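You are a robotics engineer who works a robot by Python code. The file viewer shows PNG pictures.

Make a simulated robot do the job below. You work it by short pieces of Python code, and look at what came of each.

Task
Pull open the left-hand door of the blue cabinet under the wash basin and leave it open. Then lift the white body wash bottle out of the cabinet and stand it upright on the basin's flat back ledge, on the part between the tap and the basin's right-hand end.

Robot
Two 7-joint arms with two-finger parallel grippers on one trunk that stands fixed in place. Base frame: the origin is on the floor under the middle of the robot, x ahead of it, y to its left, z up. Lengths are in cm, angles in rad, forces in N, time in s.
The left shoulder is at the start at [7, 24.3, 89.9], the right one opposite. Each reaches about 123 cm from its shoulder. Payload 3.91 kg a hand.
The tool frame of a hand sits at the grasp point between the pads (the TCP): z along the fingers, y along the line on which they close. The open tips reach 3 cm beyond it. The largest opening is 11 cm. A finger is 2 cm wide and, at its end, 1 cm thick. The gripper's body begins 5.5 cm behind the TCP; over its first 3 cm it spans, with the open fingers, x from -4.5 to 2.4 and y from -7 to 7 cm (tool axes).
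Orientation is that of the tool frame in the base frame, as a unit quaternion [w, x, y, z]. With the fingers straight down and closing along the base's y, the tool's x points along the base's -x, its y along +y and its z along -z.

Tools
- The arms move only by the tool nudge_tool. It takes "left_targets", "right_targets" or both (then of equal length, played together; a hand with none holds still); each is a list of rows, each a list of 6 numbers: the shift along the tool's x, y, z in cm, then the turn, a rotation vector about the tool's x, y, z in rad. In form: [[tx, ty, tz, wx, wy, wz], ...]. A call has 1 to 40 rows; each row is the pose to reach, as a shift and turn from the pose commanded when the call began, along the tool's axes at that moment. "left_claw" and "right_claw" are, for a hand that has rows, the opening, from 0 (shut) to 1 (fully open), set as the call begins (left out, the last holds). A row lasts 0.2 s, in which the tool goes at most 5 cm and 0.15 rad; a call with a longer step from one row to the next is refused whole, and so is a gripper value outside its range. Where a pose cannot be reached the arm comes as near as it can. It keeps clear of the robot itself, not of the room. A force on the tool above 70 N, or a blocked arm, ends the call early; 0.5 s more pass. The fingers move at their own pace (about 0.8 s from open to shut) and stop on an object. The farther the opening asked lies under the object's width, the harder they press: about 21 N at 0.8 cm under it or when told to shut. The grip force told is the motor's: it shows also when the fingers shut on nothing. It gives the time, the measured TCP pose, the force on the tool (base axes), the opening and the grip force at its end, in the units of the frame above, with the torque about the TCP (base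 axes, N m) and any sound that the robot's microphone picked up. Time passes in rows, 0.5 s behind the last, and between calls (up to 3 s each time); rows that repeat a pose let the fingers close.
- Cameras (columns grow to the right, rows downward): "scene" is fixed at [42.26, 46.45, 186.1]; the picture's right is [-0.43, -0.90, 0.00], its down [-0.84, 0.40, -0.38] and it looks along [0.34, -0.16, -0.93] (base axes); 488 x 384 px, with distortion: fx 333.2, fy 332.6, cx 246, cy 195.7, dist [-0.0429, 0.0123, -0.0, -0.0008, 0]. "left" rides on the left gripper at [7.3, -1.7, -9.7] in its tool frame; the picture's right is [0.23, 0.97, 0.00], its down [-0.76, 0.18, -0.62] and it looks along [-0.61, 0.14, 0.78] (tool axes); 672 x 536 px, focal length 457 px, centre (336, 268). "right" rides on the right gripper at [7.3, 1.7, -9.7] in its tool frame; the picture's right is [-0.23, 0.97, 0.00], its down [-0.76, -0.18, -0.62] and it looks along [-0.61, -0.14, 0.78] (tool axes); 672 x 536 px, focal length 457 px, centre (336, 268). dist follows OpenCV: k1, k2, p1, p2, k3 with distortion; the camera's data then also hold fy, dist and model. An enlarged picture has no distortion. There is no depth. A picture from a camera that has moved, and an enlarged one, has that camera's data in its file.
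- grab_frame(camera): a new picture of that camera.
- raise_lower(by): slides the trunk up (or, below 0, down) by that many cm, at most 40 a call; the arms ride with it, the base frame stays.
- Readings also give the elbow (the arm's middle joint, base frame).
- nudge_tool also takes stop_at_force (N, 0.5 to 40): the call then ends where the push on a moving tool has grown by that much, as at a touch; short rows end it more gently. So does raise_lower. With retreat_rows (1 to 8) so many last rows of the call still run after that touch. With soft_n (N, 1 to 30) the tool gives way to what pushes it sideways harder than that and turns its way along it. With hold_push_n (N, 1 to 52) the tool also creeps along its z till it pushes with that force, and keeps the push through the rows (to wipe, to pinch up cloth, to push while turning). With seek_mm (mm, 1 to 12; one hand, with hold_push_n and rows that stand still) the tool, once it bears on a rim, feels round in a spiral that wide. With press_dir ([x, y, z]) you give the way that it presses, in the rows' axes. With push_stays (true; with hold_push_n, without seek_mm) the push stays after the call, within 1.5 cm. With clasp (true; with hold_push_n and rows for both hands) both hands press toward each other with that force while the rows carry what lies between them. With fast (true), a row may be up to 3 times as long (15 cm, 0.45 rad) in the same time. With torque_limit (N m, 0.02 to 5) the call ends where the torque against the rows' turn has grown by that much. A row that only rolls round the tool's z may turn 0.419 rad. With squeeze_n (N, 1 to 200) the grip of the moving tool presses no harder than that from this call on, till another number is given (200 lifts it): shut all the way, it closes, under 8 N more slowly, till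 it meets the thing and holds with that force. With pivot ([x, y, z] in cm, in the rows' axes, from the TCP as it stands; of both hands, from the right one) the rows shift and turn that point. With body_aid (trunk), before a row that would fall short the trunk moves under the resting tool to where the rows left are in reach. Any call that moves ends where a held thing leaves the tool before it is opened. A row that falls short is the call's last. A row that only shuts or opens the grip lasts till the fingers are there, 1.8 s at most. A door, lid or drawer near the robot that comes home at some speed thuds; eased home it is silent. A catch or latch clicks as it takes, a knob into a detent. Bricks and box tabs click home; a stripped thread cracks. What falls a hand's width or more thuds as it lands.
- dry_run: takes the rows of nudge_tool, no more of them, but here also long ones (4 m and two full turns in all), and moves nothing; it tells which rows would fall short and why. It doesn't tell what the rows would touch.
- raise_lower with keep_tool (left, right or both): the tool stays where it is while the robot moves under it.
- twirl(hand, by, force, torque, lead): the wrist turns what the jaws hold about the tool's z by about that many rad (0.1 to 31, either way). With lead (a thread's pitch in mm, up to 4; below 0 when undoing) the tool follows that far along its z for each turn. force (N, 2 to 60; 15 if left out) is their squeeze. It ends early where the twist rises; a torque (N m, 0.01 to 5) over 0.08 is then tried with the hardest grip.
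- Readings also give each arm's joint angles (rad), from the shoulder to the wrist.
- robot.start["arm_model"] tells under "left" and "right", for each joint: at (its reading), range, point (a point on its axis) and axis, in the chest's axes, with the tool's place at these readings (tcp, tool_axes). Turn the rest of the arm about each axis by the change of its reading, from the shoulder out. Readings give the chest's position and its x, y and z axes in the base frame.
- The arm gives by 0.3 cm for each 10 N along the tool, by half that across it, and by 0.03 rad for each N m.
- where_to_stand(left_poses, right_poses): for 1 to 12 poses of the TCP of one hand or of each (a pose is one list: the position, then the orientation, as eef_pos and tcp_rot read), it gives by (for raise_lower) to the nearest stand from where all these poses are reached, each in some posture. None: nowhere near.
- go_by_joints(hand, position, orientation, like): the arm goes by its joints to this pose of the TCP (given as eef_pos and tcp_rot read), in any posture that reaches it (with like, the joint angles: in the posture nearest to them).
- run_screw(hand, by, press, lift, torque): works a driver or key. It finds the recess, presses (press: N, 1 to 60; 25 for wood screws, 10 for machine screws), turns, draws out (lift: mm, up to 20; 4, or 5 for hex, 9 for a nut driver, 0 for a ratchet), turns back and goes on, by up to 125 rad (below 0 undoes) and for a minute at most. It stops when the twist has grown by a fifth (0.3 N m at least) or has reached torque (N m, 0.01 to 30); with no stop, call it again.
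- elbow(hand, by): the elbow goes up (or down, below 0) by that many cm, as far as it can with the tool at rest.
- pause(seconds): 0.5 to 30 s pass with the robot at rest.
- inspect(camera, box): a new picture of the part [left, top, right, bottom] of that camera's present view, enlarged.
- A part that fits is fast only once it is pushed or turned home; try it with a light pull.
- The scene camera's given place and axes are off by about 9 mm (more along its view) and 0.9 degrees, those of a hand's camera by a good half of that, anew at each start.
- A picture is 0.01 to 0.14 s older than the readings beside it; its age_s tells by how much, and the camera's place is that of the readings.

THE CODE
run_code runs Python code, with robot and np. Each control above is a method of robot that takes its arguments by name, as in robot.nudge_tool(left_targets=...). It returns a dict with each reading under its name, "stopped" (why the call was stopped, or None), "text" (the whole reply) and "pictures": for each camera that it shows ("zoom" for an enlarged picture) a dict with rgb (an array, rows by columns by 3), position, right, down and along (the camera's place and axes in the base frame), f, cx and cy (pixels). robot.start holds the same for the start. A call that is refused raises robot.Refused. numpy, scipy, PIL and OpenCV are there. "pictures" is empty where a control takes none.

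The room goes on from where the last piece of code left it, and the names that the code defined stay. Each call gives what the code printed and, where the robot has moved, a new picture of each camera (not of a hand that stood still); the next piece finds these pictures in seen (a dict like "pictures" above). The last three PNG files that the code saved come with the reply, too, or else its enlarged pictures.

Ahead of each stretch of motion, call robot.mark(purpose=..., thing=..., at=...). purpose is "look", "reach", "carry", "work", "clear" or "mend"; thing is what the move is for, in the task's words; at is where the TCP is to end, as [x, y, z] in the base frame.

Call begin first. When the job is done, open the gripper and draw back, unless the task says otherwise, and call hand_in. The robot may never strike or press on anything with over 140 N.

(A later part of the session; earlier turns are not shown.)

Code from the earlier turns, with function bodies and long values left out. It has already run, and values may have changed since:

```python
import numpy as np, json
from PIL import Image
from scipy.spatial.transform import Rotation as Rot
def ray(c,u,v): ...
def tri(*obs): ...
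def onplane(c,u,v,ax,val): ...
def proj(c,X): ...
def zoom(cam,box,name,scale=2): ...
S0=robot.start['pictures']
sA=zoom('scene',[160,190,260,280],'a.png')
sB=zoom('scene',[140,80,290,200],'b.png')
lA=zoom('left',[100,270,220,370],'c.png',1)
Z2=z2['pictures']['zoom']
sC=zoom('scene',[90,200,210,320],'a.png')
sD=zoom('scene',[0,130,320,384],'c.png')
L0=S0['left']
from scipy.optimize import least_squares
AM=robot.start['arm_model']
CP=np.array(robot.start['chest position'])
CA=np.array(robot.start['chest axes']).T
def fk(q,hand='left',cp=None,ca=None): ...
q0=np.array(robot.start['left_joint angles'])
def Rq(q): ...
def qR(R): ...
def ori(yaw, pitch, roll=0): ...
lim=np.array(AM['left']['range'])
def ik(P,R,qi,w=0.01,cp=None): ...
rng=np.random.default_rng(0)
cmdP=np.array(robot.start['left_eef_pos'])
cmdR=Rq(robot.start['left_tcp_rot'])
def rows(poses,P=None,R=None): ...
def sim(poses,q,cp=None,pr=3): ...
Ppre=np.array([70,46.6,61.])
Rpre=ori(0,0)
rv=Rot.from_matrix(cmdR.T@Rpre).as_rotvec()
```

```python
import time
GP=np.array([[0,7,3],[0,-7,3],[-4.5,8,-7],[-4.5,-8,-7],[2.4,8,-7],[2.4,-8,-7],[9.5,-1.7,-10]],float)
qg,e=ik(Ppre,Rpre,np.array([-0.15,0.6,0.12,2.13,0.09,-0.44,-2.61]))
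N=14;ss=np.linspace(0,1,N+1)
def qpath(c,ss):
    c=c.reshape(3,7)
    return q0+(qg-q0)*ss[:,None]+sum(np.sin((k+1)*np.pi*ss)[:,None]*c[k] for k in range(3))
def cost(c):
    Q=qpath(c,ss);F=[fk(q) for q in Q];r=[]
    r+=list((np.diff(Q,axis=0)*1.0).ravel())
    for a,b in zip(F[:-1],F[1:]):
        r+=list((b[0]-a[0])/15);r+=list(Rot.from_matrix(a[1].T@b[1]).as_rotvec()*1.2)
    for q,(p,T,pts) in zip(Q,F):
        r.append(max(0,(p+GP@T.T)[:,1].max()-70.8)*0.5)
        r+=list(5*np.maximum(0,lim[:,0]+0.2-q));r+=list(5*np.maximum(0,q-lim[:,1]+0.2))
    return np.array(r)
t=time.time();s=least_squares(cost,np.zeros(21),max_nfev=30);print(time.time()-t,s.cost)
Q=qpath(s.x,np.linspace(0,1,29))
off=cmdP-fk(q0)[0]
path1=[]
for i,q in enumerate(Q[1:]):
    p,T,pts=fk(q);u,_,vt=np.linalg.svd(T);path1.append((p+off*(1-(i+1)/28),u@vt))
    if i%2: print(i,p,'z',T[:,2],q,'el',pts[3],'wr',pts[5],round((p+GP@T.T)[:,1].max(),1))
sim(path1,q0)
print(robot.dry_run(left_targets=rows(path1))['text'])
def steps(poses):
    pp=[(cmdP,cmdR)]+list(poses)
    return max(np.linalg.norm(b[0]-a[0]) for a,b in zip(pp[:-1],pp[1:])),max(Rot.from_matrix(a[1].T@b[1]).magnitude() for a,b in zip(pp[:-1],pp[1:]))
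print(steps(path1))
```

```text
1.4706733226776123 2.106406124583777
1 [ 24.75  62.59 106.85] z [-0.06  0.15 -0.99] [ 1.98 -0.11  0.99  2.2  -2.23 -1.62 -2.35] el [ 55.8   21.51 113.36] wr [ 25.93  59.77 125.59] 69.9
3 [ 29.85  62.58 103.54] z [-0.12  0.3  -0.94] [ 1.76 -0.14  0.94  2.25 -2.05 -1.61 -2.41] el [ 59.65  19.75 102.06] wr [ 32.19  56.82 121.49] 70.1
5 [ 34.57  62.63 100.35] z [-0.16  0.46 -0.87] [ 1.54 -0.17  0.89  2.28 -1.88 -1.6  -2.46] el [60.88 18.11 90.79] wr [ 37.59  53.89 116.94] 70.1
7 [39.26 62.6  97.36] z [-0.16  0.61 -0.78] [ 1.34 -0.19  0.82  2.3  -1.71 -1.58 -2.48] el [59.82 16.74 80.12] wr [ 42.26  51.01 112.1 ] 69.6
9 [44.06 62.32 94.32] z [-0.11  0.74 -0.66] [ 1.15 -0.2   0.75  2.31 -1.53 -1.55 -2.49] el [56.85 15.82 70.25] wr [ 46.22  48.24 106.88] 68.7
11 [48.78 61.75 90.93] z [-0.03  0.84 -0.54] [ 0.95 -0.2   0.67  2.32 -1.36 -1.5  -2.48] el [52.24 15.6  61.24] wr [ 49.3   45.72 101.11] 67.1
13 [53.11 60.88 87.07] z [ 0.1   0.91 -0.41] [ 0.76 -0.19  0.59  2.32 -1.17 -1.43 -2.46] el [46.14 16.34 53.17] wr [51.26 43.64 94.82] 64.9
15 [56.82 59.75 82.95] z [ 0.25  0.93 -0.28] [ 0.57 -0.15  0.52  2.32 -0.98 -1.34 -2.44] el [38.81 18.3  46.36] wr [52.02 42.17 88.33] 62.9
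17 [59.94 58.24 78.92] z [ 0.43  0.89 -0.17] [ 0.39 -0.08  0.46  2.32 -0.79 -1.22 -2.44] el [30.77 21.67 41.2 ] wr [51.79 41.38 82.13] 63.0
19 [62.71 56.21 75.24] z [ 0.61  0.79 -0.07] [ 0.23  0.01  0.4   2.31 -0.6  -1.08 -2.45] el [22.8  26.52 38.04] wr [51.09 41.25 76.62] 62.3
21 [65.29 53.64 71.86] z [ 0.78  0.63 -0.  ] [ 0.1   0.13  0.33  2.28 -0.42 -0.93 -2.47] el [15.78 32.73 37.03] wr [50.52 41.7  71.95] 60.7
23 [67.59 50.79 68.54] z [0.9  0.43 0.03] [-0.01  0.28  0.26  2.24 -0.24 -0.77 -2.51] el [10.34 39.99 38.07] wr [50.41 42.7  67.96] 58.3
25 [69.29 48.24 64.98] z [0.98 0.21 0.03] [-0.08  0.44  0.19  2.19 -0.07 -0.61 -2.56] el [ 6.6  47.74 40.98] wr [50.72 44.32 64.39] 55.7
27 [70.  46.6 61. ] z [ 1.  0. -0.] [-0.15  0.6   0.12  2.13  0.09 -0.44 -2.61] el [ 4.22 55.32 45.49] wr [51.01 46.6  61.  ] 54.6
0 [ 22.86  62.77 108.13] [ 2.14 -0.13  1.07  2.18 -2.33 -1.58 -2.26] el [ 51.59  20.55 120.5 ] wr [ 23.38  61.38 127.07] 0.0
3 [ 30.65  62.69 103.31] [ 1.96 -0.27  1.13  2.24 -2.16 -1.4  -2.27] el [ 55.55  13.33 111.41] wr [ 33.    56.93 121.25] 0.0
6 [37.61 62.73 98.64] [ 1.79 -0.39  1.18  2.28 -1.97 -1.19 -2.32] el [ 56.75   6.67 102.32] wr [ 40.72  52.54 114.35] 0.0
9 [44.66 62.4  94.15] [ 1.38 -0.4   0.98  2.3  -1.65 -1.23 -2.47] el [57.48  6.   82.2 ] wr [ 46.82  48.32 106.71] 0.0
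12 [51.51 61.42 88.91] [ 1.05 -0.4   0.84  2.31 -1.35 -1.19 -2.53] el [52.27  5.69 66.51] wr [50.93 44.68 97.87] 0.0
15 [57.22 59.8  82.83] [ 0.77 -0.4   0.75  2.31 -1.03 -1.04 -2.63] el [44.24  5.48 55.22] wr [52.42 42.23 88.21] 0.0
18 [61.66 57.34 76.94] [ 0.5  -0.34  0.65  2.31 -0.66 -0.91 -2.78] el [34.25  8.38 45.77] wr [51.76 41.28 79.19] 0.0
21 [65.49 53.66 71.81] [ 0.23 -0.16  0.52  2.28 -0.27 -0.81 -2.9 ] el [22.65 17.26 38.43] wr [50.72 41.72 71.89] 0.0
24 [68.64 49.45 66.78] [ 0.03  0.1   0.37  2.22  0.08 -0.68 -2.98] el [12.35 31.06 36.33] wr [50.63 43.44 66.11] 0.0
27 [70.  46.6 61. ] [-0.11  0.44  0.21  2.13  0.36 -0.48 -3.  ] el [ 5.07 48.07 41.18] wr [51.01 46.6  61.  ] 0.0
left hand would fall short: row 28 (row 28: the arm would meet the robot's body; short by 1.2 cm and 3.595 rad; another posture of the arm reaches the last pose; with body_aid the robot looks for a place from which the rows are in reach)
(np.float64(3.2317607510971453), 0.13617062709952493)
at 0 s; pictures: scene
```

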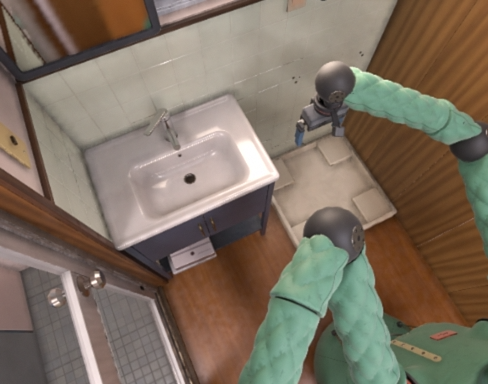

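```python
H=np.array([84.2,70.6]);B0=np.array([81.8,46.6])
def barat(th):
    a=-np.radians(th);M=np.array([[np.cos(a),-np.sin(a)],[np.sin(a),np.cos(a)]]);return H+M@(B0-H)
def doorpose(th,yaw,pitch=0,roll=0,z=61,d=1.6):
    R=ori(yaw,pitch,roll);return np.r_[barat(th),z]-d*R[:,2],R
for pitch in (0,15):
  print('pitch',pitch)
  dp=[doorpose(th,-th/8,pitch) for th in np.linspace(0,80,17)]
  print('C');sim(dp,qg,pr=4)
  print('A');sim(dp,np.array([0.,0.09,0.42,2.13,-2.44,0.69,-0.49]),pr=4)
  print('B');sim(dp,np.array([0.,0.09,0.42,2.13,0.7,-0.69,2.65]),pr=4)
```

```text
pitch 0
C
0 [80.2 46.6 61. ] [ 0.08  0.6  -0.    1.93  0.1  -0.43 -2.64] el [14.28 54.67 45.54] wr [61.21 46.6  61.  ] 0.0
4 [72.14 48.94 61.  ] [-0.12  0.68  0.1   2.06  0.17 -0.37 -2.61] el [ 5.66 58.79 48.06] wr [53.16 49.77 61.  ] 0.0
8 [65.34 53.9  61.  ] [-0.35  0.79  0.26  2.11  0.26 -0.24 -2.57] el [-2.45 63.49 53.62] wr [46.42 55.55 61.  ] 0.0
12 [60.63 60.89 61.  ] [-0.59  0.91  0.43  2.07  0.35 -0.04 -2.51] el [-8.04 67.98 61.51] wr [41.8  63.37 61.  ] 0.0
16 [58.57 69.07 61.  ] [-0.8   1.03  0.57  1.94  0.39  0.18 -2.43] el [-9.47 71.74 69.45] wr [39.87 72.37 61.  ] 0.0
A
0 [80.2 46.6 61. ] [ 0.18  0.1   0.37  1.93 -2.49  0.66 -0.51] el [19.84 30.9  37.6 ] wr [61.21 46.61 61.01] 0.0
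4 [72.14 48.94 61.  ] [ 0.03  0.17  0.42  2.06 -2.34  0.68 -0.52] el [11.97 34.71 36.89] wr [53.16 49.77 61.01] 0.0
8 [65.34 53.9  61.  ] [-0.11  0.27  0.51  2.11 -2.11  0.67 -0.58] el [ 4.52 40.43 38.16] wr [46.42 55.56 61.01] 0.0
12 [60.63 60.89 61.  ] [-0.21  0.36  0.63  2.07 -1.81  0.68 -0.73] el [-0.31 45.63 40.56] wr [41.8  63.37 61.01] 0.0
16 [58.57 69.07 61.  ] [-0.21  0.43  0.74  1.94 -1.57  0.77 -0.9 ] el [-0.4  49.26 42.31] wr [39.87 72.38 61.  ] 0.0
B
0 [80.2 46.6 61. ] [ 0.18  0.1   0.37  1.93  0.65 -0.66  2.63] el [19.85 30.88 37.6 ] wr [61.21 46.6  61.01] 0.0
4 [72.14 48.94 61.  ] [ 0.03  0.17  0.42  2.06  0.8  -0.68  2.62] el [11.97 34.68 36.88] wr [53.16 49.76 61.01] 0.0
8 [65.34 53.9  61.  ] [-0.11  0.27  0.51  2.11  1.03 -0.67  2.56] el [ 4.53 40.41 38.16] wr [46.42 55.55 61.01] 0.0
12 [60.63 60.89 61.  ] [-0.21  0.36  0.63  2.07  1.33 -0.68  2.41] el [-0.3  45.61 40.55] wr [41.8  63.36 61.01] 0.0
16 [58.57 69.07 61.  ] [-0.21  0.43  0.74  1.94  1.57 -0.78  2.24] el [-0.39 49.24 42.3 ] wr [39.87 72.37 61.01] 0.0
pitch 15
C
0 [80.25 46.6  61.41] [ 0.14  0.71 -0.07  1.97  0.3  -0.73 -2.67] el [16.48 59.54 49.76] wr [61.91 46.6  66.33] 0.0
4 [72.19 48.94 61.41] [-0.08  0.81  0.07  2.1   0.38 -0.66 -2.66] el [ 7.79 63.6  52.52] wr [53.86 49.74 66.33] 0.0
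8 [65.39 53.89 61.41] [-0.35  0.92  0.27  2.15  0.52 -0.51 -2.68] el [-0.76 67.78 58.43] wr [47.12 55.49 66.33] 0.0
12 [60.68 60.88 61.41] [-0.69  1.04  0.51  2.11  0.72 -0.28 -2.74] el [-6.79 71.92 67.94] wr [42.49 63.27 66.33] 0.0
16 [58.63 69.06 61.41] [-1.15  1.21  0.81  1.99  0.04  0.03 -1.9 ] el [-7.26 75.78 80.68] wr [40.56 72.25 66.32] 0.01
A
0 [80.25 46.6  61.41] [ 0.24  0.11  0.37  1.97 -2.69  0.99 -0.35] el [23.08 31.52 38.58] wr [61.91 46.61 66.34] 0.0
4 [72.19 48.94 61.41] [ 0.11  0.16  0.44  2.1  -2.54  1.03 -0.37] el [16.04 34.39 37.36] wr [53.87 49.74 66.34] 0.0
8 [65.39 53.89 61.41] [-0.01  0.23  0.56  2.15 -2.33  1.05 -0.43] el [ 9.7  38.67 37.66] wr [47.12 55.5  66.34] 0.0
12 [60.68 60.88 61.41] [-0.09  0.32  0.69  2.11 -2.1   1.06 -0.54] el [ 5.52 43.33 39.12] wr [42.5  63.28 66.34] 0.0
16 [58.63 69.06 61.41] [-0.1   0.41  0.79  1.99 -1.9   1.1  -0.67] el [ 4.69 48.04 41.18] wr [40.56 72.26 66.34] 0.0
B
0 [80.25 46.6  61.41] [ 0.24  0.11  0.37  1.97  0.45 -0.99  2.79] el [23.08 31.49 38.58] wr [61.91 46.6  66.34] 0.0
4 [72.19 48.94 61.41] [ 0.11  0.16  0.44  2.1   0.6  -1.03  2.77] el [16.05 34.36 37.36] wr [53.86 49.73 66.34] 0.0
8 [65.39 53.89 61.41] [-0.01  0.23  0.56  2.15  0.81 -1.05  2.71] el [ 9.72 38.64 37.65] wr [47.12 55.49 66.34] 0.0
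12 [60.68 60.88 61.41] [-0.09  0.32  0.69  2.11  1.04 -1.07  2.6 ] el [ 5.54 43.3  39.11] wr [42.5  63.27 66.34] 0.0
16 [58.63 69.06 61.41] [-0.1   0.4   0.79  1.99  1.24 -1.1   2.47] el [ 4.71 48.02 41.17] wr [40.56 72.25 66.34] 0.0
at 0 s; pictures: none, as the robot has not moved
```

```python
res={}
for nm,qq in (('A',[0.,0.09,0.42,2.13,-2.44,0.69,-0.49]),('B',[0.1,-0.1,0.55,2.13,0.7,-0.8,2.4])):
    qg,e=ik(Ppre,Rpre,np.array(qq))
    s=least_squares(cost,np.zeros(21),max_nfev=60);print(nm,s.cost)
    Q=qpath(s.x,np.linspace(0,1,31));pp=[]
    for i,q in enumerate(Q[1:]):
        p,T,pts=fk(q);u,_,vt=np.linalg.svd(T);pp.append((p+off*(1-(i+1)/30),u@vt))
        if i%2: print(i,p,'z',T[:,2],q,'el',pts[3],'wr',pts[5],round((p+GP@T.T)[:,1].max(),1))
    res[nm]=(Q,pp);print(steps(pp))
def rows(poses,P=None,R=None):
    P=cmdP if P is None else P;R=cmdR if R is None else R
    out=[];prev=np.zeros(3)
    for p,r in poses:
        v=Rot.from_matrix(R.T@r).as_rotvec();n=np.linalg.norm(v)
        if n>1e-6:
            v2=v-2*np.pi*v/n
            if np.linalg.norm(v2-prev)<np.linalg.norm(v-prev): v=v2
        prev=v;out.append([float(x) for x in np.r_[R.T@(np.array(p)-P),v]])
    return out
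for nm in res:
    sim(res[nm][1],q0,pr=4)
    print(robot.dry_run(left_targets=rows(res[nm][1]))['text'])
```

```text
A 2.359844010907924
1 [ 23.74  62.57 107.42] z [-0.15  0.19 -0.97] [ 1.97 -0.12  0.98  2.2  -2.27 -1.54 -2.23] el [ 56.12  20.74 112.57] wr [ 26.67  58.98 125.83] 70.0
3 [ 27.93  62.52 104.73] z [-0.3   0.37 -0.88] [ 1.72 -0.16  0.92  2.25 -2.14 -1.47 -2.17] el [ 59.96  18.52 100.03] wr [ 33.7   55.41 121.37] 70.1
5 [ 31.7   62.53 102.08] z [-0.42  0.55 -0.72] [ 1.47 -0.19  0.85  2.28 -2.03 -1.39 -2.09] el [60.66 16.92 87.05] wr [ 39.73  52.15 115.81] 69.8
7 [35.38 62.47 99.55] z [-0.5   0.7  -0.52] [ 1.23 -0.2   0.77  2.3  -1.93 -1.31 -1.99] el [58.36 15.97 74.55] wr [ 44.8   49.24 109.4 ] 69.1
9 [39.2  62.16 96.9 ] z [-0.51  0.81 -0.28] [ 1.   -0.21  0.7   2.31 -1.86 -1.21 -1.87] el [53.49 15.54 63.35] wr [ 48.86  46.71 102.24] 67.8
11 [43.05 61.5  93.8 ] z [-0.46  0.89 -0.03] [ 0.78 -0.21  0.63  2.3  -1.82 -1.09 -1.74] el [46.81 15.38 54.13] wr [51.73 44.62 94.46] 65.9
13 [46.66 60.53 90.22] z [-0.34  0.92  0.2 ] [ 0.59 -0.21  0.59  2.29 -1.82 -0.94 -1.59] el [39.26 15.29 47.21] wr [53.18 43.1  86.44] 63.4
15 [49.91 59.34 86.36] z [-0.17  0.9   0.4 ] [ 0.42 -0.21  0.56  2.27 -1.85 -0.77 -1.44] el [31.83 15.17 42.53] wr [53.22 42.22 78.81] 63.6
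17 [52.91 57.96 82.47] z [0.04 0.84 0.54] [ 0.29 -0.21  0.55  2.25 -1.91 -0.58 -1.3 ] el [25.28 15.13 39.64] wr [52.2  42.   72.19] 63.5
19 [55.91 56.39 78.66] z [0.27 0.74 0.61] [ 0.19 -0.2   0.55  2.23 -2.   -0.36 -1.15] el [20.04 15.45 37.98] wr [50.71 42.35 66.99] 63.0
21 [59.06 54.62 74.97] z [0.51 0.61 0.61] [ 0.11 -0.18  0.55  2.21 -2.09 -0.14 -1.01] el [16.2  16.48 37.  ] wr [49.39 43.09 63.39] 61.9
23 [62.31 52.62 71.45] z [0.72 0.45 0.53] [ 0.06 -0.14  0.54  2.19 -2.19  0.08 -0.88] el [13.62 18.54 36.36] wr [48.71 44.05 61.33] 60.2
25 [65.46 50.44 68.1 ] z [0.87 0.28 0.4 ] [ 0.03 -0.08  0.52  2.17 -2.28  0.29 -0.75] el [12.05 21.73 35.94] wr [48.89 45.04 60.54] 58.0
27 [68.17 48.29 64.74] z [0.97 0.13 0.22] [ 0.02 -0.    0.47  2.15 -2.36  0.49 -0.62] el [11.16 25.91 35.83] wr [49.78 45.91 60.61] 55.6
29 [70.  46.6 61. ] z [ 1.  0. -0.] [ 0.    0.09  0.42  2.13 -2.44  0.69 -0.49] el [10.61 30.63 36.14] wr [51.01 46.61 61.01] 54.6
(np.float64(2.6477069062765346), 0.13608159927630303)
B 3.2487938599805846
1 [ 24.54  62.33 106.48] z [ 0.11  0.05 -0.99] [ 2.12 -0.11  1.06  2.21 -2.22 -1.67 -2.  ] el [ 52.39  21.67 119.42] wr [ 22.53  61.4  125.35] 70.9
3 [ 29.61  62.1  103.23] z [ 0.19  0.1  -0.98] [ 2.01 -0.14  1.09  2.25 -2.03 -1.71 -1.72] el [ 55.14  20.17 114.5 ] wr [ 25.93  60.16 121.77] 70.5
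5 [ 34.32  62.31 100.11] z [ 0.27  0.17 -0.95] [ 1.9  -0.16  1.11  2.29 -1.83 -1.75 -1.43] el [ 57.51  18.91 108.88] wr [ 29.21  59.16 118.12] 70.0
7 [38.82 62.96 97.06] z [ 0.33  0.24 -0.91] [ 1.78 -0.18  1.12  2.31 -1.62 -1.77 -1.14] el [ 59.39  17.95 102.39] wr [ 32.48  58.43 114.38] 69.3
9 [43.18 63.84 93.98] z [ 0.39  0.31 -0.86] [ 1.64 -0.19  1.12  2.32 -1.4  -1.79 -0.82] el [60.53 17.26 94.98] wr [ 35.7   57.9  110.39] 68.6
11 [47.4  64.57 90.73] z [ 0.46  0.38 -0.81] [ 1.48 -0.2   1.11  2.32 -1.16 -1.81 -0.49] el [60.62 16.77 86.72] wr [ 38.72  57.43 106.04] 67.6
13 [51.34 64.76 87.23] z [ 0.53  0.42 -0.74] [ 1.31 -0.21  1.09  2.32 -0.92 -1.82 -0.13] el [59.32 16.41 77.92] wr [ 41.33  56.85 101.29] 66.3
15 [54.85 64.14 83.52] z [ 0.61  0.42 -0.67] [ 1.14 -0.21  1.06  2.32 -0.67 -1.82  0.23] el [56.43 16.15 69.08] wr [43.35 56.07 96.3 ] 66.1
17 [57.84 62.64 79.74] z [ 0.69  0.4  -0.61] [ 0.96 -0.21  1.01  2.32 -0.42 -1.8   0.61] el [52.02 16.02 60.78] wr [44.79 55.05 91.27] 65.7
19 [60.42 60.41 76.13] z [ 0.77  0.34 -0.54] [ 0.79 -0.21  0.95  2.31 -0.18 -1.75  0.97] el [46.43 16.09 53.54] wr [45.83 53.86 86.38] 64.9
21 [62.79 57.7  72.86] z [ 0.84  0.27 -0.46] [ 0.62 -0.2   0.88  2.3   0.05 -1.65  1.32] el [40.15 16.46 47.67] wr [46.77 52.58 81.69] 63.7
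23 [65.13 54.74 69.99] z [ 0.91  0.18 -0.37] [ 0.47 -0.18  0.81  2.27  0.25 -1.51  1.64] el [33.69 17.21 43.19] wr [47.84 51.26 77.05] 62.1
25 [67.35 51.75 67.35] z [ 0.96  0.1  -0.26] [ 0.34 -0.16  0.72  2.24  0.44 -1.32  1.92] el [27.38 18.37 39.96] wr [49.09 49.89 72.23] 60.2
27 [69.14 48.97 64.54] z [ 0.99  0.03 -0.13] [ 0.21 -0.12  0.64  2.19  0.61 -1.09  2.18] el [21.32 19.86 37.75] wr [50.31 48.38 66.94] 57.7
29 [70.  46.6 61. ] z [ 1.  0. -0.] [ 0.1  -0.09  0.55  2.13  0.77 -0.83  2.42] el [15.37 21.53 36.36] wr [51.01 46.6  61.01] 54.6
(np.float64(3.2506458179089974), 0.17186196732616021)
0 [ 22.34  62.77 108.4 ] [ 2.11 -0.12  1.04  2.18 -2.34 -1.56 -2.21] el [ 52.5   20.81 119.16] wr [ 23.74  60.97 127.25] 0.0
4 [ 30.63  62.63 103.16] [ 1.73 -0.28  1.02  2.26 -2.17 -1.28 -2.02] el [ 58.91  12.42 100.13] wr [ 37.62  53.84 118.47] 0.0
8 [37.93 62.44 98.07] [ 1.33 -0.39  0.96  2.3  -2.06 -0.99 -1.79] el [57.15  6.28 79.77] wr [ 47.62  48.01 105.72] 0.0
12 [45.43 61.12 91.91] [ 0.86 -0.4   0.8   2.28 -2.   -0.76 -1.54] el [47.15  5.61 58.56] wr [53.17 43.85 90.29] 0.0
16 [51.83 58.72 84.29] [ 0.44 -0.32  0.65  2.25 -2.03 -0.54 -1.26] el [31.82  9.29 44.05] wr [53.22 42.09 75.22] 0.0
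20 [57.75 55.57 76.72] [ 0.14 -0.17  0.54  2.22 -2.   -0.28 -1.11] el [17.56 16.87 37.2 ] wr [50.28 42.72 64.91] 0.0
24 [64.07 51.57 69.72] [ 0.09 -0.18  0.59  2.18 -2.05  0.26 -1.04] el [15.05 16.46 36.82] wr [48.85 44.57 60.75] 0.0
28 [69.25 47.36 62.93] [ 0.12 -0.14  0.59  2.14 -2.3   0.75 -0.81] el [16.28 18.68 36.74] wr [50.41 46.28 60.79] 0.0
29 [70.  46.6 61. ] [ 0.12 -0.12  0.58  2.13 -2.37  0.86 -0.76] el [16.51 19.7  36.68] wr [51.01 46.61 61.01] 0.0
every row is in reach
0 [ 22.74  62.66 107.86] [ 2.15 -0.1   1.06  2.18 -2.3  -1.65 -2.13] el [ 51.39  22.37 120.95] wr [ 21.64  62.19 126.82] 0.0
4 [ 32.79  62.25 101.43] [ 1.96 -0.16  1.12  2.26 -1.93 -1.72 -1.56] el [ 56.27  18.93 111.88] wr [ 28.36  59.73 119.72] 0.0
8 [41.67 63.48 95.34] [ 1.82 -0.24  1.22  2.3  -1.55 -1.64 -0.97] el [ 58.38  14.8  104.4 ] wr [ 34.76  58.23 112.24] 0.0
12 [49.95 64.83 88.86] [ 1.74 -0.32  1.39  2.31 -1.18 -1.47 -0.47] el [58.61 10.7  99.5 ] wr [ 40.62  57.23 103.55] 0.0
16 [56.82 63.55 81.51] [ 1.73 -0.38  1.62  2.31 -0.81 -1.34 -0.13] el [58.   7.6 97.7] wr [44.54 55.65 93.66] 0.0
20 [61.9  59.14 74.36] [ 1.76 -0.4   1.88  2.3  -0.47 -1.38  0.09] el [57.56  6.61 98.35] wr [46.58 53.27 83.94] 0.0
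24 [66.43 53.25 68.61] [ 1.82 -0.35  2.16  2.25 -0.22 -1.54  0.29] el [ 57.87   8.74 100.45] wr [48.61 50.62 74.64] 0.0
28 [69.75 47.73 62.89] [ 1.85 -0.2   2.46  2.16 -0.06 -1.76  0.53] el [ 59.21  15.75 101.8 ] wr [50.79 47.54 64.06] 0.0
29 [70.  46.6 61. ] [ 1.84 -0.15  2.54  2.13 -0.04 -1.82  0.61] el [ 59.65  18.42 101.47] wr [51.01 46.61 61.01] 0.0
every row is in reach
at 0 s; pictures: scene
```

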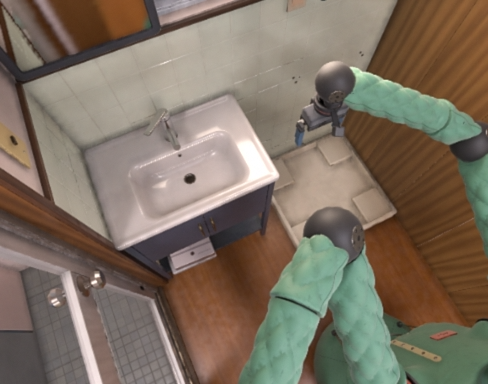

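```python
pA=res['A'][1]
for sg in (1,-1):
    ex=[(Ppre,ori(0,0,sg*a)) for a in (20,40,60,80,100,120,140,160,180,200)]
    try: print(sg,robot.dry_run(left_targets=rows(pA+ex))['text'])
    except robot.Refused as e: print(e)
ex=[doorpose(th,-th/8) for th in (0,20,40,60,80)]
print(robot.dry_run(left_targets=rows(pA+ex))['text'])
r=np.array(rows(pA));print(np.linalg.norm(np.diff(r[:,3:],axis=0),axis=1))
```

```text
1 left hand would fall short: row 37, 38, 39, 40 (row 37: joint 3, 7 at its end (1 is at the shoulder); short by 0.3 cm and 0.471 rad; another posture of the arm reaches the last pose; with body_aid the robot looks for a place from which the rows are in reach)
-1 every row is in reach
every row is in reach
[0.13 0.13 0.13 0.13 0.13 0.13 0.13 0.13 0.13 0.13 0.13 0.13 0.13 0.14 0.14 0.14 0.14 0.15 0.15 0.16 0.16 0.17 0.17 0.18 0.18 0.18 0.18 0.19 0.19]
at 0 s; pictures: scene
```

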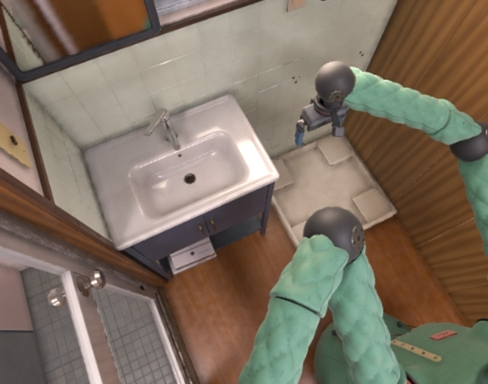

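```python
def show(r):
    print('stopped',r['stopped'])
    for k in ('left_eef_pos','left_tcp_rot','left_ft_force','left_torque','left_gripper_width','left_grip_force','left_joint angles','left_elbow','chest position','right_eef_pos'):
        if k in r: print(k,r[k])
    for l in r['text'].splitlines():
        if not l.startswith(('left_','right_','chest','time')): print('>',l)
def go(poses,**kw):
    global cmdP,cmdR,last
    r=robot.nudge_tool(left_targets=rows(poses),**kw);last=r
    if r['stopped'] or 'soft_n' in kw: cmdP=np.array(r['left_eef_pos']);cmdR=Rq(r['left_tcp_rot'])
    else: cmdP,cmdR=np.array(poses[-1][0],float),poses[-1][1]
    show(r);return r
pA[-1]=(Ppre,Rpre)
robot.mark(purpose='reach',thing='handle of the left-hand cabinet door',at=[80.2,46.6,61])
r=go(pA,left_claw=0.36)
```

```text
stopped stopped in row 30 (left hand): the arm was blocked (forearm on something outside); the commanded pose is now the measured one
left_eef_pos [69.76, 46.55, 61.1]
left_tcp_rot [-0.007, 0.693, 0.011, 0.721]
left_ft_force [-0.2, -0.4, 0.5]
left_torque [0.03, -0.01, -0.02]
left_gripper_width 3.95
left_grip_force 0.1
left_joint angles [-0.173, 0.895, -0.059, 2.142, -0.524, -0.506, -1.792]
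left_elbow [4.61, 66.36, 56.03]
chest position [0.74, 0.29, 89.78]
right_eef_pos [80.09, 5.97, 108.69]
> left joints allow a turn about the tool's z of: [1.745, -4.014]
> the left forearm leant on something, up to 68 N
> trunk travel left (down, up): [-34.4, 59.6]
> hardest press of base, trunk or arm so far: 42 N
> stops so far: 1
> stopped in row 30 (left hand): the arm was blocked (forearm on something outside); the commanded pose is now the measured one
at 7 s; hardest press of base, trunk or arm so far: 42 N; pictures: scene, left
```

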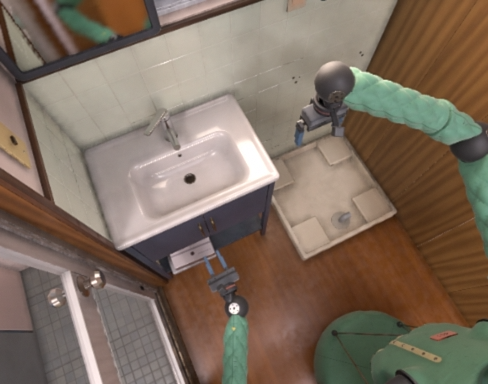

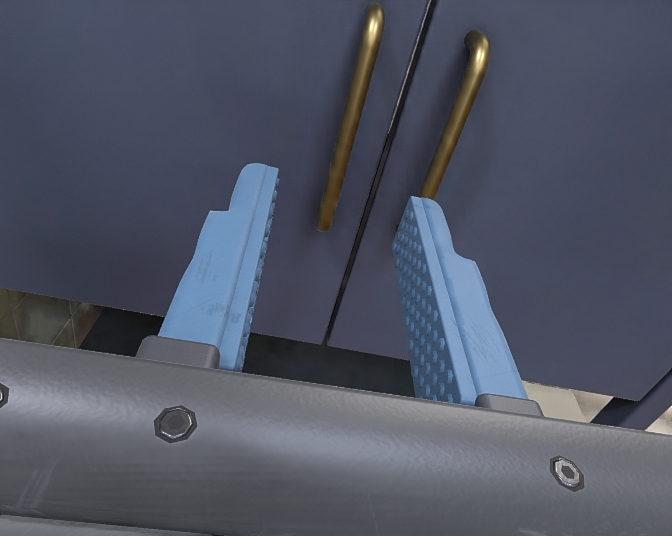

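```python
L1=seen['left'];S1=seen['scene']
qc=np.array(r['left_joint angles'])
def jac(q,cp=None):
    p,T,_=fk(q,cp=cp);J=np.zeros((6,7))
    for i in range(7):
        d=q.copy();d[i]+=1e-5;p2,T2,_=fk(d,cp=cp);J[:3,i]=(p2-p)/1e-5/100;J[3:,i]=Rot.from_matrix(T2@T.T).as_rotvec()/1e-5
    return p,T,J
mid=lim.mean(1);half=(lim[:,1]-lim[:,0])/2
def sim2(poses,q,null,sub=4,cp=None):
    out=[];q=q.copy()
    for P,R in poses:
        for it in range(sub):
            p,T,J=jac(q,cp);e=np.r_[(P-p)/100,Rot.from_matrix(R@T.T).as_rotvec()]
            Jp=J.T@np.linalg.inv(J@J.T+1e-4*np.eye(6))
            q=np.clip(q+Jp@e+(np.eye(7)-np.linalg.pinv(J)@J)@null(q),lim[:,0],lim[:,1])
        out.append(q.copy())
    return out
variants={}
for k in (0,0.005,0.02,0.05,0.1,0.3):
    variants['mid%g'%k]=lambda q,k=k:k*(mid-q)
    variants['lim%g'%k]=lambda q,k=k:-k*((q-mid)/half)**3
    variants['edge%g'%k]=lambda q,k=k:3*k*(np.maximum(0,lim[:,0]+0.4-q)-np.maximum(0,q-lim[:,1]+0.4))
for n,f in variants.items():
    o=sim2(pA,q0,f);print(n,o[-1],fk(o[-1])[2][3])
print('real',qc,fk(qc)[0],fk(qc)[2][3])
print('gap bottom',tri((sA,493,391),(lA,474,96),(L1,326,346)))
print('L bottom',tri((sA,439,390),(lA,464,270),(L1,324,226)))
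print('L top',tri((sA,405,315),(L1,374,22)))
qa,e=ik(np.array([72,46.6,61]),ori(0,0),np.array([0.05,0.09,0.42,2.13,-2.44,0.69,-0.49]));print(qa)
for s_ in np.linspace(0,1,11):
    p,T,pts=fk(qc+(qa-qc)*s_);print(round(s_,1),p,'z',T[:,2],'x',T[:,0],'el',pts[3],'wr',pts[5])
```

```text
mid0 [ 0.14 -0.16  0.61  2.13 -2.36  0.9  -0.81] [17.73 17.84 37.11]
lim0 [ 0.14 -0.16  0.61  2.13 -2.36  0.9  -0.81] [17.73 17.84 37.11]
edge0 [ 0.14 -0.16  0.61  2.13 -2.36  0.9  -0.81] [17.73 17.84 37.11]
mid0.005 [ 0.15 -0.16  0.62  2.13 -2.36  0.9  -0.81] [17.92 17.57 37.18]
lim0.005 [ 0.16 -0.18  0.63  2.13 -2.36  0.91 -0.83] [18.36 16.93 37.36]
edge0.005 [ 0.15 -0.17  0.62  2.13 -2.36  0.9  -0.82] [18.05 17.38 37.23]
mid0.02 [-0.12  1.07 -0.21  2.13 -0.59 -0.58 -1.58] [ 7.5  71.3  62.86]
lim0.02 [-0.15  0.94 -0.09  2.13 -0.45 -0.51 -1.81] [ 5.77 67.74 57.45]
edge0.02 [-0.15  0.93 -0.08  2.13 -0.44 -0.5  -1.84] [ 5.65 67.4  57.  ]
mid0.05 [-0.03  1.2  -0.38  2.13 -0.68 -0.67 -1.38] [ 9.94 74.16 68.78]
lim0.05 [-0.14  1.01 -0.15  2.13 -0.53 -0.54 -1.68] [ 6.65 69.8  60.38]
edge0.05 [-0.15  0.95 -0.1   2.13 -0.46 -0.51 -1.8 ] [ 5.84 67.93 57.71]
mid0.1 [ 0.07  1.27 -0.52  2.13 -0.72 -0.72 -1.28] [11.57 75.35 72.18]
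lim0.1 [-0.11  1.07 -0.21  2.13 -0.6  -0.58 -1.57] [ 7.62 71.48 63.17]
edge0.1 [-0.15  0.97 -0.12  2.13 -0.49 -0.52 -1.75] [ 6.15 68.71 58.78]
mid0.3 [ 0.19  1.32 -0.67  2.13 -0.74 -0.76 -1.21] [12.96 76.05 74.83]
lim0.3 [-0.06  1.16 -0.32  2.13 -0.66 -0.64 -1.43] [ 9.18 73.44 67.06]
edge0.3 [-0.14  0.98 -0.13  2.13 -0.51 -0.53 -1.73] [ 6.31 69.07 59.3 ]
real [-0.17  0.9  -0.06  2.14 -0.52 -0.51 -1.79] [69.29 46.53 61.8 ] [ 4.83 66.36 55.72]
gap bottom (array([83.74, 43.89, 43.93]), [0.04, 0.38, 0.41])
L bottom (array([81.69, 46.38, 55.17]), [0.09, 0.37, 0.36])
L top (array([82.35, 46.26, 65.27]), [0.19, 0.19])
[ 0.04  0.09  0.41  2.09 -2.45  0.69 -0.5 ]
0.0 [69.29 46.53 61.8 ] z [1.   0.02 0.05] x [-0.05  0.    1.  ] el [ 4.83 66.36 55.72] wr [50.32 46.11 60.88]
0.1 [69.69 45.57 65.42] z [ 0.98 -0.02  0.2 ] x [-0.2   0.03  0.98] el [ 5.09 63.59 52.56] wr [51.09 46.04 61.57]
0.2 [69.68 44.68 68.24] z [ 0.94 -0.07  0.32] x [-0.32  0.04  0.95] el [ 5.5  60.59 49.62] wr [51.74 46.08 62.16]
0.3 [69.53 43.89 70.17] z [ 0.91 -0.12  0.4 ] x [-0.4   0.03  0.92] el [ 6.06 57.37 46.91] wr [52.25 46.2  62.63]
0.4 [69.47 43.25 71.19] z [ 0.89 -0.16  0.43] x [-0.44  0.02  0.9 ] el [ 6.74 53.95 44.47] wr [52.64 46.37 62.96]
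0.5 [69.64 42.87 71.33] z [ 0.88 -0.19  0.43] x [-0.44 -0.01  0.9 ] el [ 7.54 50.35 42.32] wr [52.91 46.56 63.11]
0.6 [70.07 42.84 70.66] z [ 0.89 -0.2   0.4 ] x [-0.41 -0.03  0.91] el [ 8.43 46.59 40.46] wr [53.09 46.73 63.08]
0.7 [70.69 43.21 69.23] z [ 0.92 -0.19  0.34] x [-0.35 -0.05  0.93] el [ 9.41 42.69 38.92] wr [53.17 46.86 62.86]
0.8 [71.36 44.01 67.11] z [ 0.96 -0.15  0.25] x [-0.26 -0.06  0.96] el [10.44 38.69 37.7 ] wr [53.18 46.91 62.44]
0.9 [71.87 45.19 64.34] z [ 0.99 -0.09  0.13] x [-0.14 -0.05  0.99] el [11.51 34.59 36.82] wr [53.12 46.84 61.82]
1.0 [72.  46.6 61. ] z [ 1.  0. -0.] x [-0.  0.  1.] el [12.6  30.42 36.28] wr [53.01 46.61 61.01]
at 7 s; hardest press of base, trunk or arm so far: 42 N; pictures: none, as the robot has not moved
```

```python
Pm=np.array(r['left_eef_pos']);Rm=Rq(r['left_tcp_rot'])
def intool(c,u,v,ax,val,Pm,Rm):
    p,d=ray(c,u,v);p=Rm.T@(p-Pm);d=Rm.T@d;return p+d*(val-p[ax])/d[ax]
print('tips',intool(L1,279,167,2,3,Pm,Rm),intool(L1,412,196,2,3,Pm,Rm),intool(L1,392,245,2,3,Pm,Rm))
P0=np.array(robot.start['left_eef_pos']);R0_=Rq(robot.start['left_tcp_rot'])
print('tips open',intool(L0,157,143,2,3,P0,R0_),intool(L0,158,203,2,3,P0,R0_),intool(L0,517,218,2,3,P0,R0_),intool(L0,490,262,2,3,P0,R0_))
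for uv in [(279,167),(250,163),(240,175),(229,210),(208,211),(192,262),(160,335),(242,370),(412,196),(432,199),(443,210),(455,253),(476,261),(487,300),(526,397),(461,404)]:
    print(uv,intool(L1,*uv,0,0.9,Pm,Rm))
for uv in [(374,22),(350,125),(324,226)]: print(onplane(L1,*uv,0,81.6))
print(onplane(L1,326,346,0,83.8),onplane(L1,0,289,0,83.8),onplane(L1,640,401,0,83.8), onplane(L1,326,346,2,43.9),onplane(L1,0,289,2,43.9),onplane(L1,640,401,2,43.9))
dp=[(np.array([x,46.6,61]),ori(0,0)) for x in (74,76,78,80,80,80,80)]+[doorpose(th,-th/8) for th in np.linspace(0,80,21)]
for n in ('mid0','mid0.02','mid0.1','mid0.3','lim0.1','lim0.3','edge0.1'):
    o=sim2(dp,qa,variants[n]);print(n,[fk(o[i])[2][3] for i in (6,12,17,22,27)],o[-1])
lC=zoom('left',[270,0,540,260],'a.png',1)
```

```text
tips [ 0.84 -2.01  3.  ] [0.79 2.19 3.  ] [-1.16  2.14  3.  ]
tips open [ 0.71 -5.41  3.  ] [-1.34 -5.41  3.  ] [0.72 5.99 3.  ] [-1.17  5.92  3.  ]
(279, 167) [ 0.9  -2.01  2.88]
(250, 163) [ 0.9  -2.85  2.76]
(240, 175) [ 0.9  -3.01  1.94]
(229, 210) [ 0.9  -2.99  0.1 ]
(208, 211) [ 0.9  -3.45 -0.11]
(192, 262) [ 0.9  -3.36 -2.09]
(160, 335) [ 0.9  -3.41 -4.14]
(242, 370) [ 0.9  -1.93 -4.63]
(412, 196) [0.9  2.12 2.78]
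(432, 199) [0.9  2.78 2.86]
(443, 210) [0.9  3.04 2.3 ]
(455, 253) [0.9  2.94 0.1 ]
(476, 261) [ 0.9   3.48 -0.09]
(487, 300) [ 0.9   3.36 -1.63]
(526, 397) [ 0.9   3.39 -4.34]
(461, 404) [ 0.9   1.99 -4.7 ]
[81.6  46.14 65.35]
[81.6  46.03 60.87]
[81.6  46.04 55.09]
[83.8  43.46 43.76] [83.8  66.11 43.74] [83.8  17.31 43.78] [83.66 43.49 43.9 ] [83.64 65.99 43.9 ] [83.68 17.46 43.9 ]
mid0 [array([19.73, 30.73, 37.55]), array([12.02, 34.59, 36.87]), array([ 4.45, 40.57, 38.21]), array([-0.89, 46.5 , 41.04]), array([-1.41, 50.42, 43.11])] [-0.24  0.46  0.72  1.94 -1.54  0.74 -0.91]
mid0.02 [array([18.38, 34.35, 37.81]), array([ 9.77, 40.  , 38.04]), array([ 1.09, 47.64, 41.29]), array([-6.53, 57.62, 49.3 ]), array([-8.09, 60.7 , 52.64])] [-0.46  0.7   0.61  1.94 -1.26  0.42 -1.01]
mid0.1 [array([17.79, 36.07, 38.05]), array([ 9.52, 40.68, 38.24]), array([ 0.93, 48.04, 41.51]), array([-7.12, 59.48, 51.11]), array([-9.16, 63.52, 56.11])] [-0.53  0.77  0.59  1.94 -1.1   0.33 -1.11]
mid0.3 [array([17.78, 36.09, 38.05]), array([ 9.52, 40.67, 38.24]), array([ 0.91, 48.1 , 41.53]), array([-7.29, 60.1 , 51.75]), array([-9.32, 64.06, 56.83])] [-0.54  0.79  0.58  1.94 -1.06  0.31 -1.14]
lim0.1 [array([19.76, 30.66, 37.55]), array([11.91, 34.83, 36.9 ]), array([ 3.96, 41.48, 38.53]), array([-2.31, 48.77, 42.39]), array([-3.67, 53.29, 45.32])] [-0.3   0.52  0.69  1.94 -1.48  0.65 -0.91]
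lim0.3 [array([19.76, 30.66, 37.55]), array([11.8 , 35.07, 36.94]), array([ 3.71, 41.97, 38.71]), array([-3.05, 50.03, 43.22]), array([-4.7 , 54.75, 46.57])] [-0.33  0.55  0.67  1.94 -1.45  0.6  -0.92]
edge0.1 [array([20.04, 29.96, 37.54]), array([12.52, 33.53, 36.72]), array([ 5.15, 39.31, 37.8 ]), array([ 0.06, 45.09, 40.28]), array([-0.44, 49.3 , 42.34])] [-0.21  0.43  0.74  1.94 -1.57  0.77 -0.9 ]
at 7 s; hardest press of base, trunk or arm so far: 42 N; pictures: a.png
```

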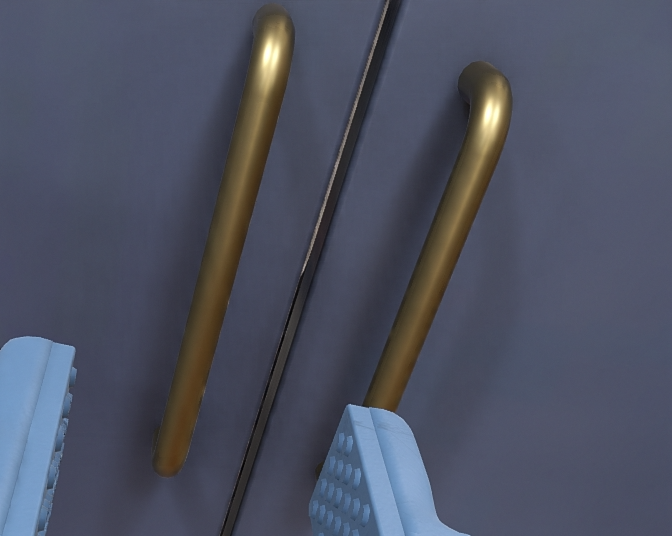

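```python
Pt=np.array([73,46.1,60.5]);Rt=ori(0,0)
qa,e=ik(Pt,Rt,np.array([0.1,0.0,0.48,2.1,-2.42,0.75,-0.62]));print(qa,fk(qa)[2][3])
robot.mark(purpose='mend',thing='handle of the left-hand cabinet door (elbow off the wall)',at=Pt.tolist())
r=robot.go_by_joints(hand='left',position=Pt.tolist(),orientation=qR(Rt),like=qa.tolist());show(r);last=r
cmdP,cmdR=(Pt,Rt) if not r['stopped'] else (np.array(r['left_eef_pos']),Rq(r['left_tcp_rot']))
```

```text
[ 0.09 -0.01  0.47  2.07 -2.42  0.74 -0.63] [15.35 25.47 36.3 ]
stopped stopped (left hand): the arm was blocked (forearm on something outside); the commanded pose is now the measured one
left_eef_pos [70.08, 46.01, 60.8]
left_tcp_rot [-0.002, 0.695, 0.012, 0.719]
left_ft_force [0.6, -0.1, 0.1]
left_torque [0.0, -0.01, 0.0]
left_gripper_width 3.95
left_grip_force 0.0
left_joint angles [-0.159, 0.897, -0.08, 2.138, -0.524, -0.513, -1.784]
left_elbow [5.02, 66.35, 55.99]
chest position [0.71, 0.26, 89.74]
right_eef_pos [80.0, 5.87, 108.61]
> the left forearm leant on something, up to 64 N
> trunk travel left (down, up): [-34.4, 59.6]
> hardest press of base, trunk or arm so far: 52 N
> stops so far: 2
> stopped (left hand): the arm was blocked (forearm on something outside); the commanded pose is now the measured one
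at 8 s; hardest press of base, trunk or arm so far: 52 N; pictures: scene, left
```

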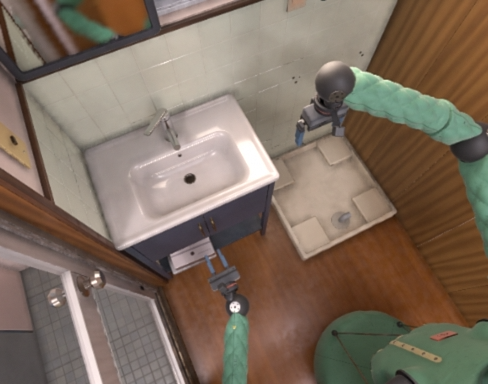

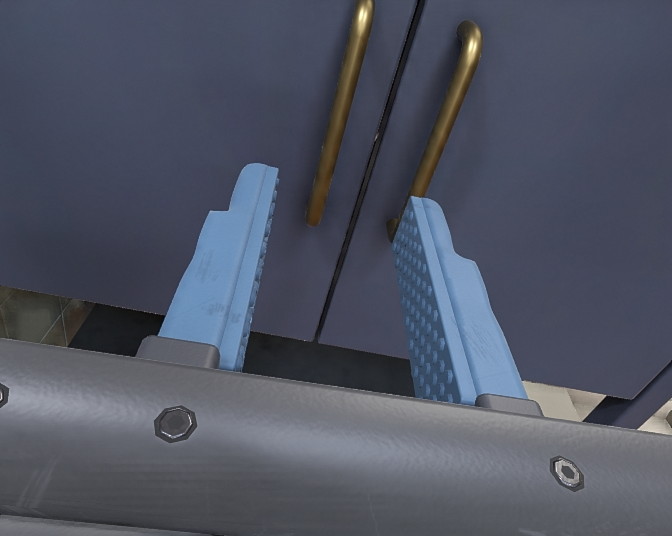

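```python
robot.mark(purpose='mend',thing='left elbow, off the side wall',at=cmdP.tolist())
r=robot.elbow(hand='left',by=-10);show(r);last=r
```

```text
stopped None
left_eef_pos [69.95, 46.18, 60.88]
left_tcp_rot [-0.002, 0.695, 0.012, 0.719]
left_ft_force [1.1, 0.6, 0.3]
left_torque [-0.04, 0.0, 0.03]
left_gripper_width 3.95
left_grip_force 0.0
left_joint angles [-0.155, 0.611, 0.103, 2.14, -0.065, -0.419, -2.452]
left_elbow [3.57, 55.72, 45.91]
chest position [0.79, 0.19, 89.68]
right_eef_pos [80.04, 5.92, 108.6]
> the left forearm leant on something, up to 16 N
> trunk travel left (down, up): [-34.4, 59.6]
> hardest press of base, trunk or arm so far: 52 N
> stops so far: 2
at 9 s; hardest press of base, trunk or arm so far: 52 N; pictures: scene
```

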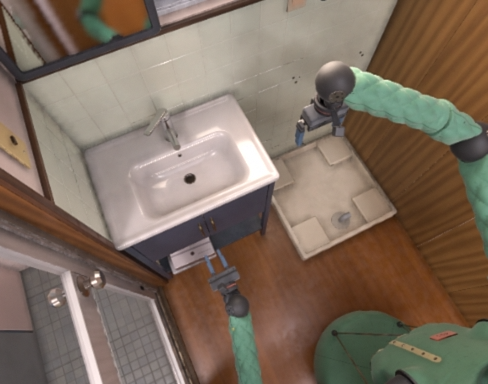

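```python
print(r['text'])
g=robot.grab_frame(camera='left');print(g['text']);L2=g['pictures']['left']
def tcp_from_cam(c):
    C=np.c_[c['right'],c['down'],c['along']];C0=np.c_[L0['right'],L0['down'],L0['along']]
    R=C@C0.T@R0_;return c['position']-R@(R0_.T@(L0['position']-P0)),R
print(tcp_from_cam(L1)[0],tcp_from_cam(L2)[0],tcp_from_cam(seen['left'])[0] if 'left' in seen else None)
m=zoom('scene',[0,0,170,90],'a.png')
m=zoom('scene',[120,230,330,384],'b.png')
Image.fromarray(L0['rgb']).resize((1008,804)).save('c.png')
```

```text
time_s: 9.0
left_eef_pos: [69.95, 46.18, 60.88]
left_tcp_rot: [-0.002, 0.695, 0.012, 0.719]
left_ft_force: [1.1, 0.6, 0.3]
left_torque: [-0.04, 0.0, 0.03]
left_gripper_width: 3.95
left_grip_force: 0.0
left_joint angles: [-0.155, 0.611, 0.103, 2.14, -0.065, -0.419, -2.452]
left_elbow: [3.57, 55.72, 45.91]
right_eef_pos: [80.04, 5.92, 108.6]
right_tcp_rot: [-0.001, 0.0, 1.0, -0.002]
right_ft_force: [0.0, 0.5, -0.1]
right_torque: [-0.03, 0.02, -0.02]
right_gripper_width: 10.98
right_grip_force: 0.1
right_joint angles: [1.861, 0.244, -1.246, 1.312, 1.758, -2.012, 1.155]
right_elbow: [58.11, -33.56, 106.23]
the left forearm leant on something, up to 16 N
trunk travel left (down, up): [-34.4, 59.6]
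chest position: [0.79, 0.19, 89.68]
chest axes: [[1.0, 0.0, -0.0078], [0.0, 1.0, -0.0026], [0.0078, 0.0026, 1.0]]
hardest press of base, trunk or arm so far: 52 N
stops so far: 2
taken
[69.84 46.73 61.14] [69.98 46.41 60.97] [69.98 46.41 60.97]
at 9 s; hardest press of base, trunk or arm so far: 52 N; pictures: a.png, b.png, c.png
```

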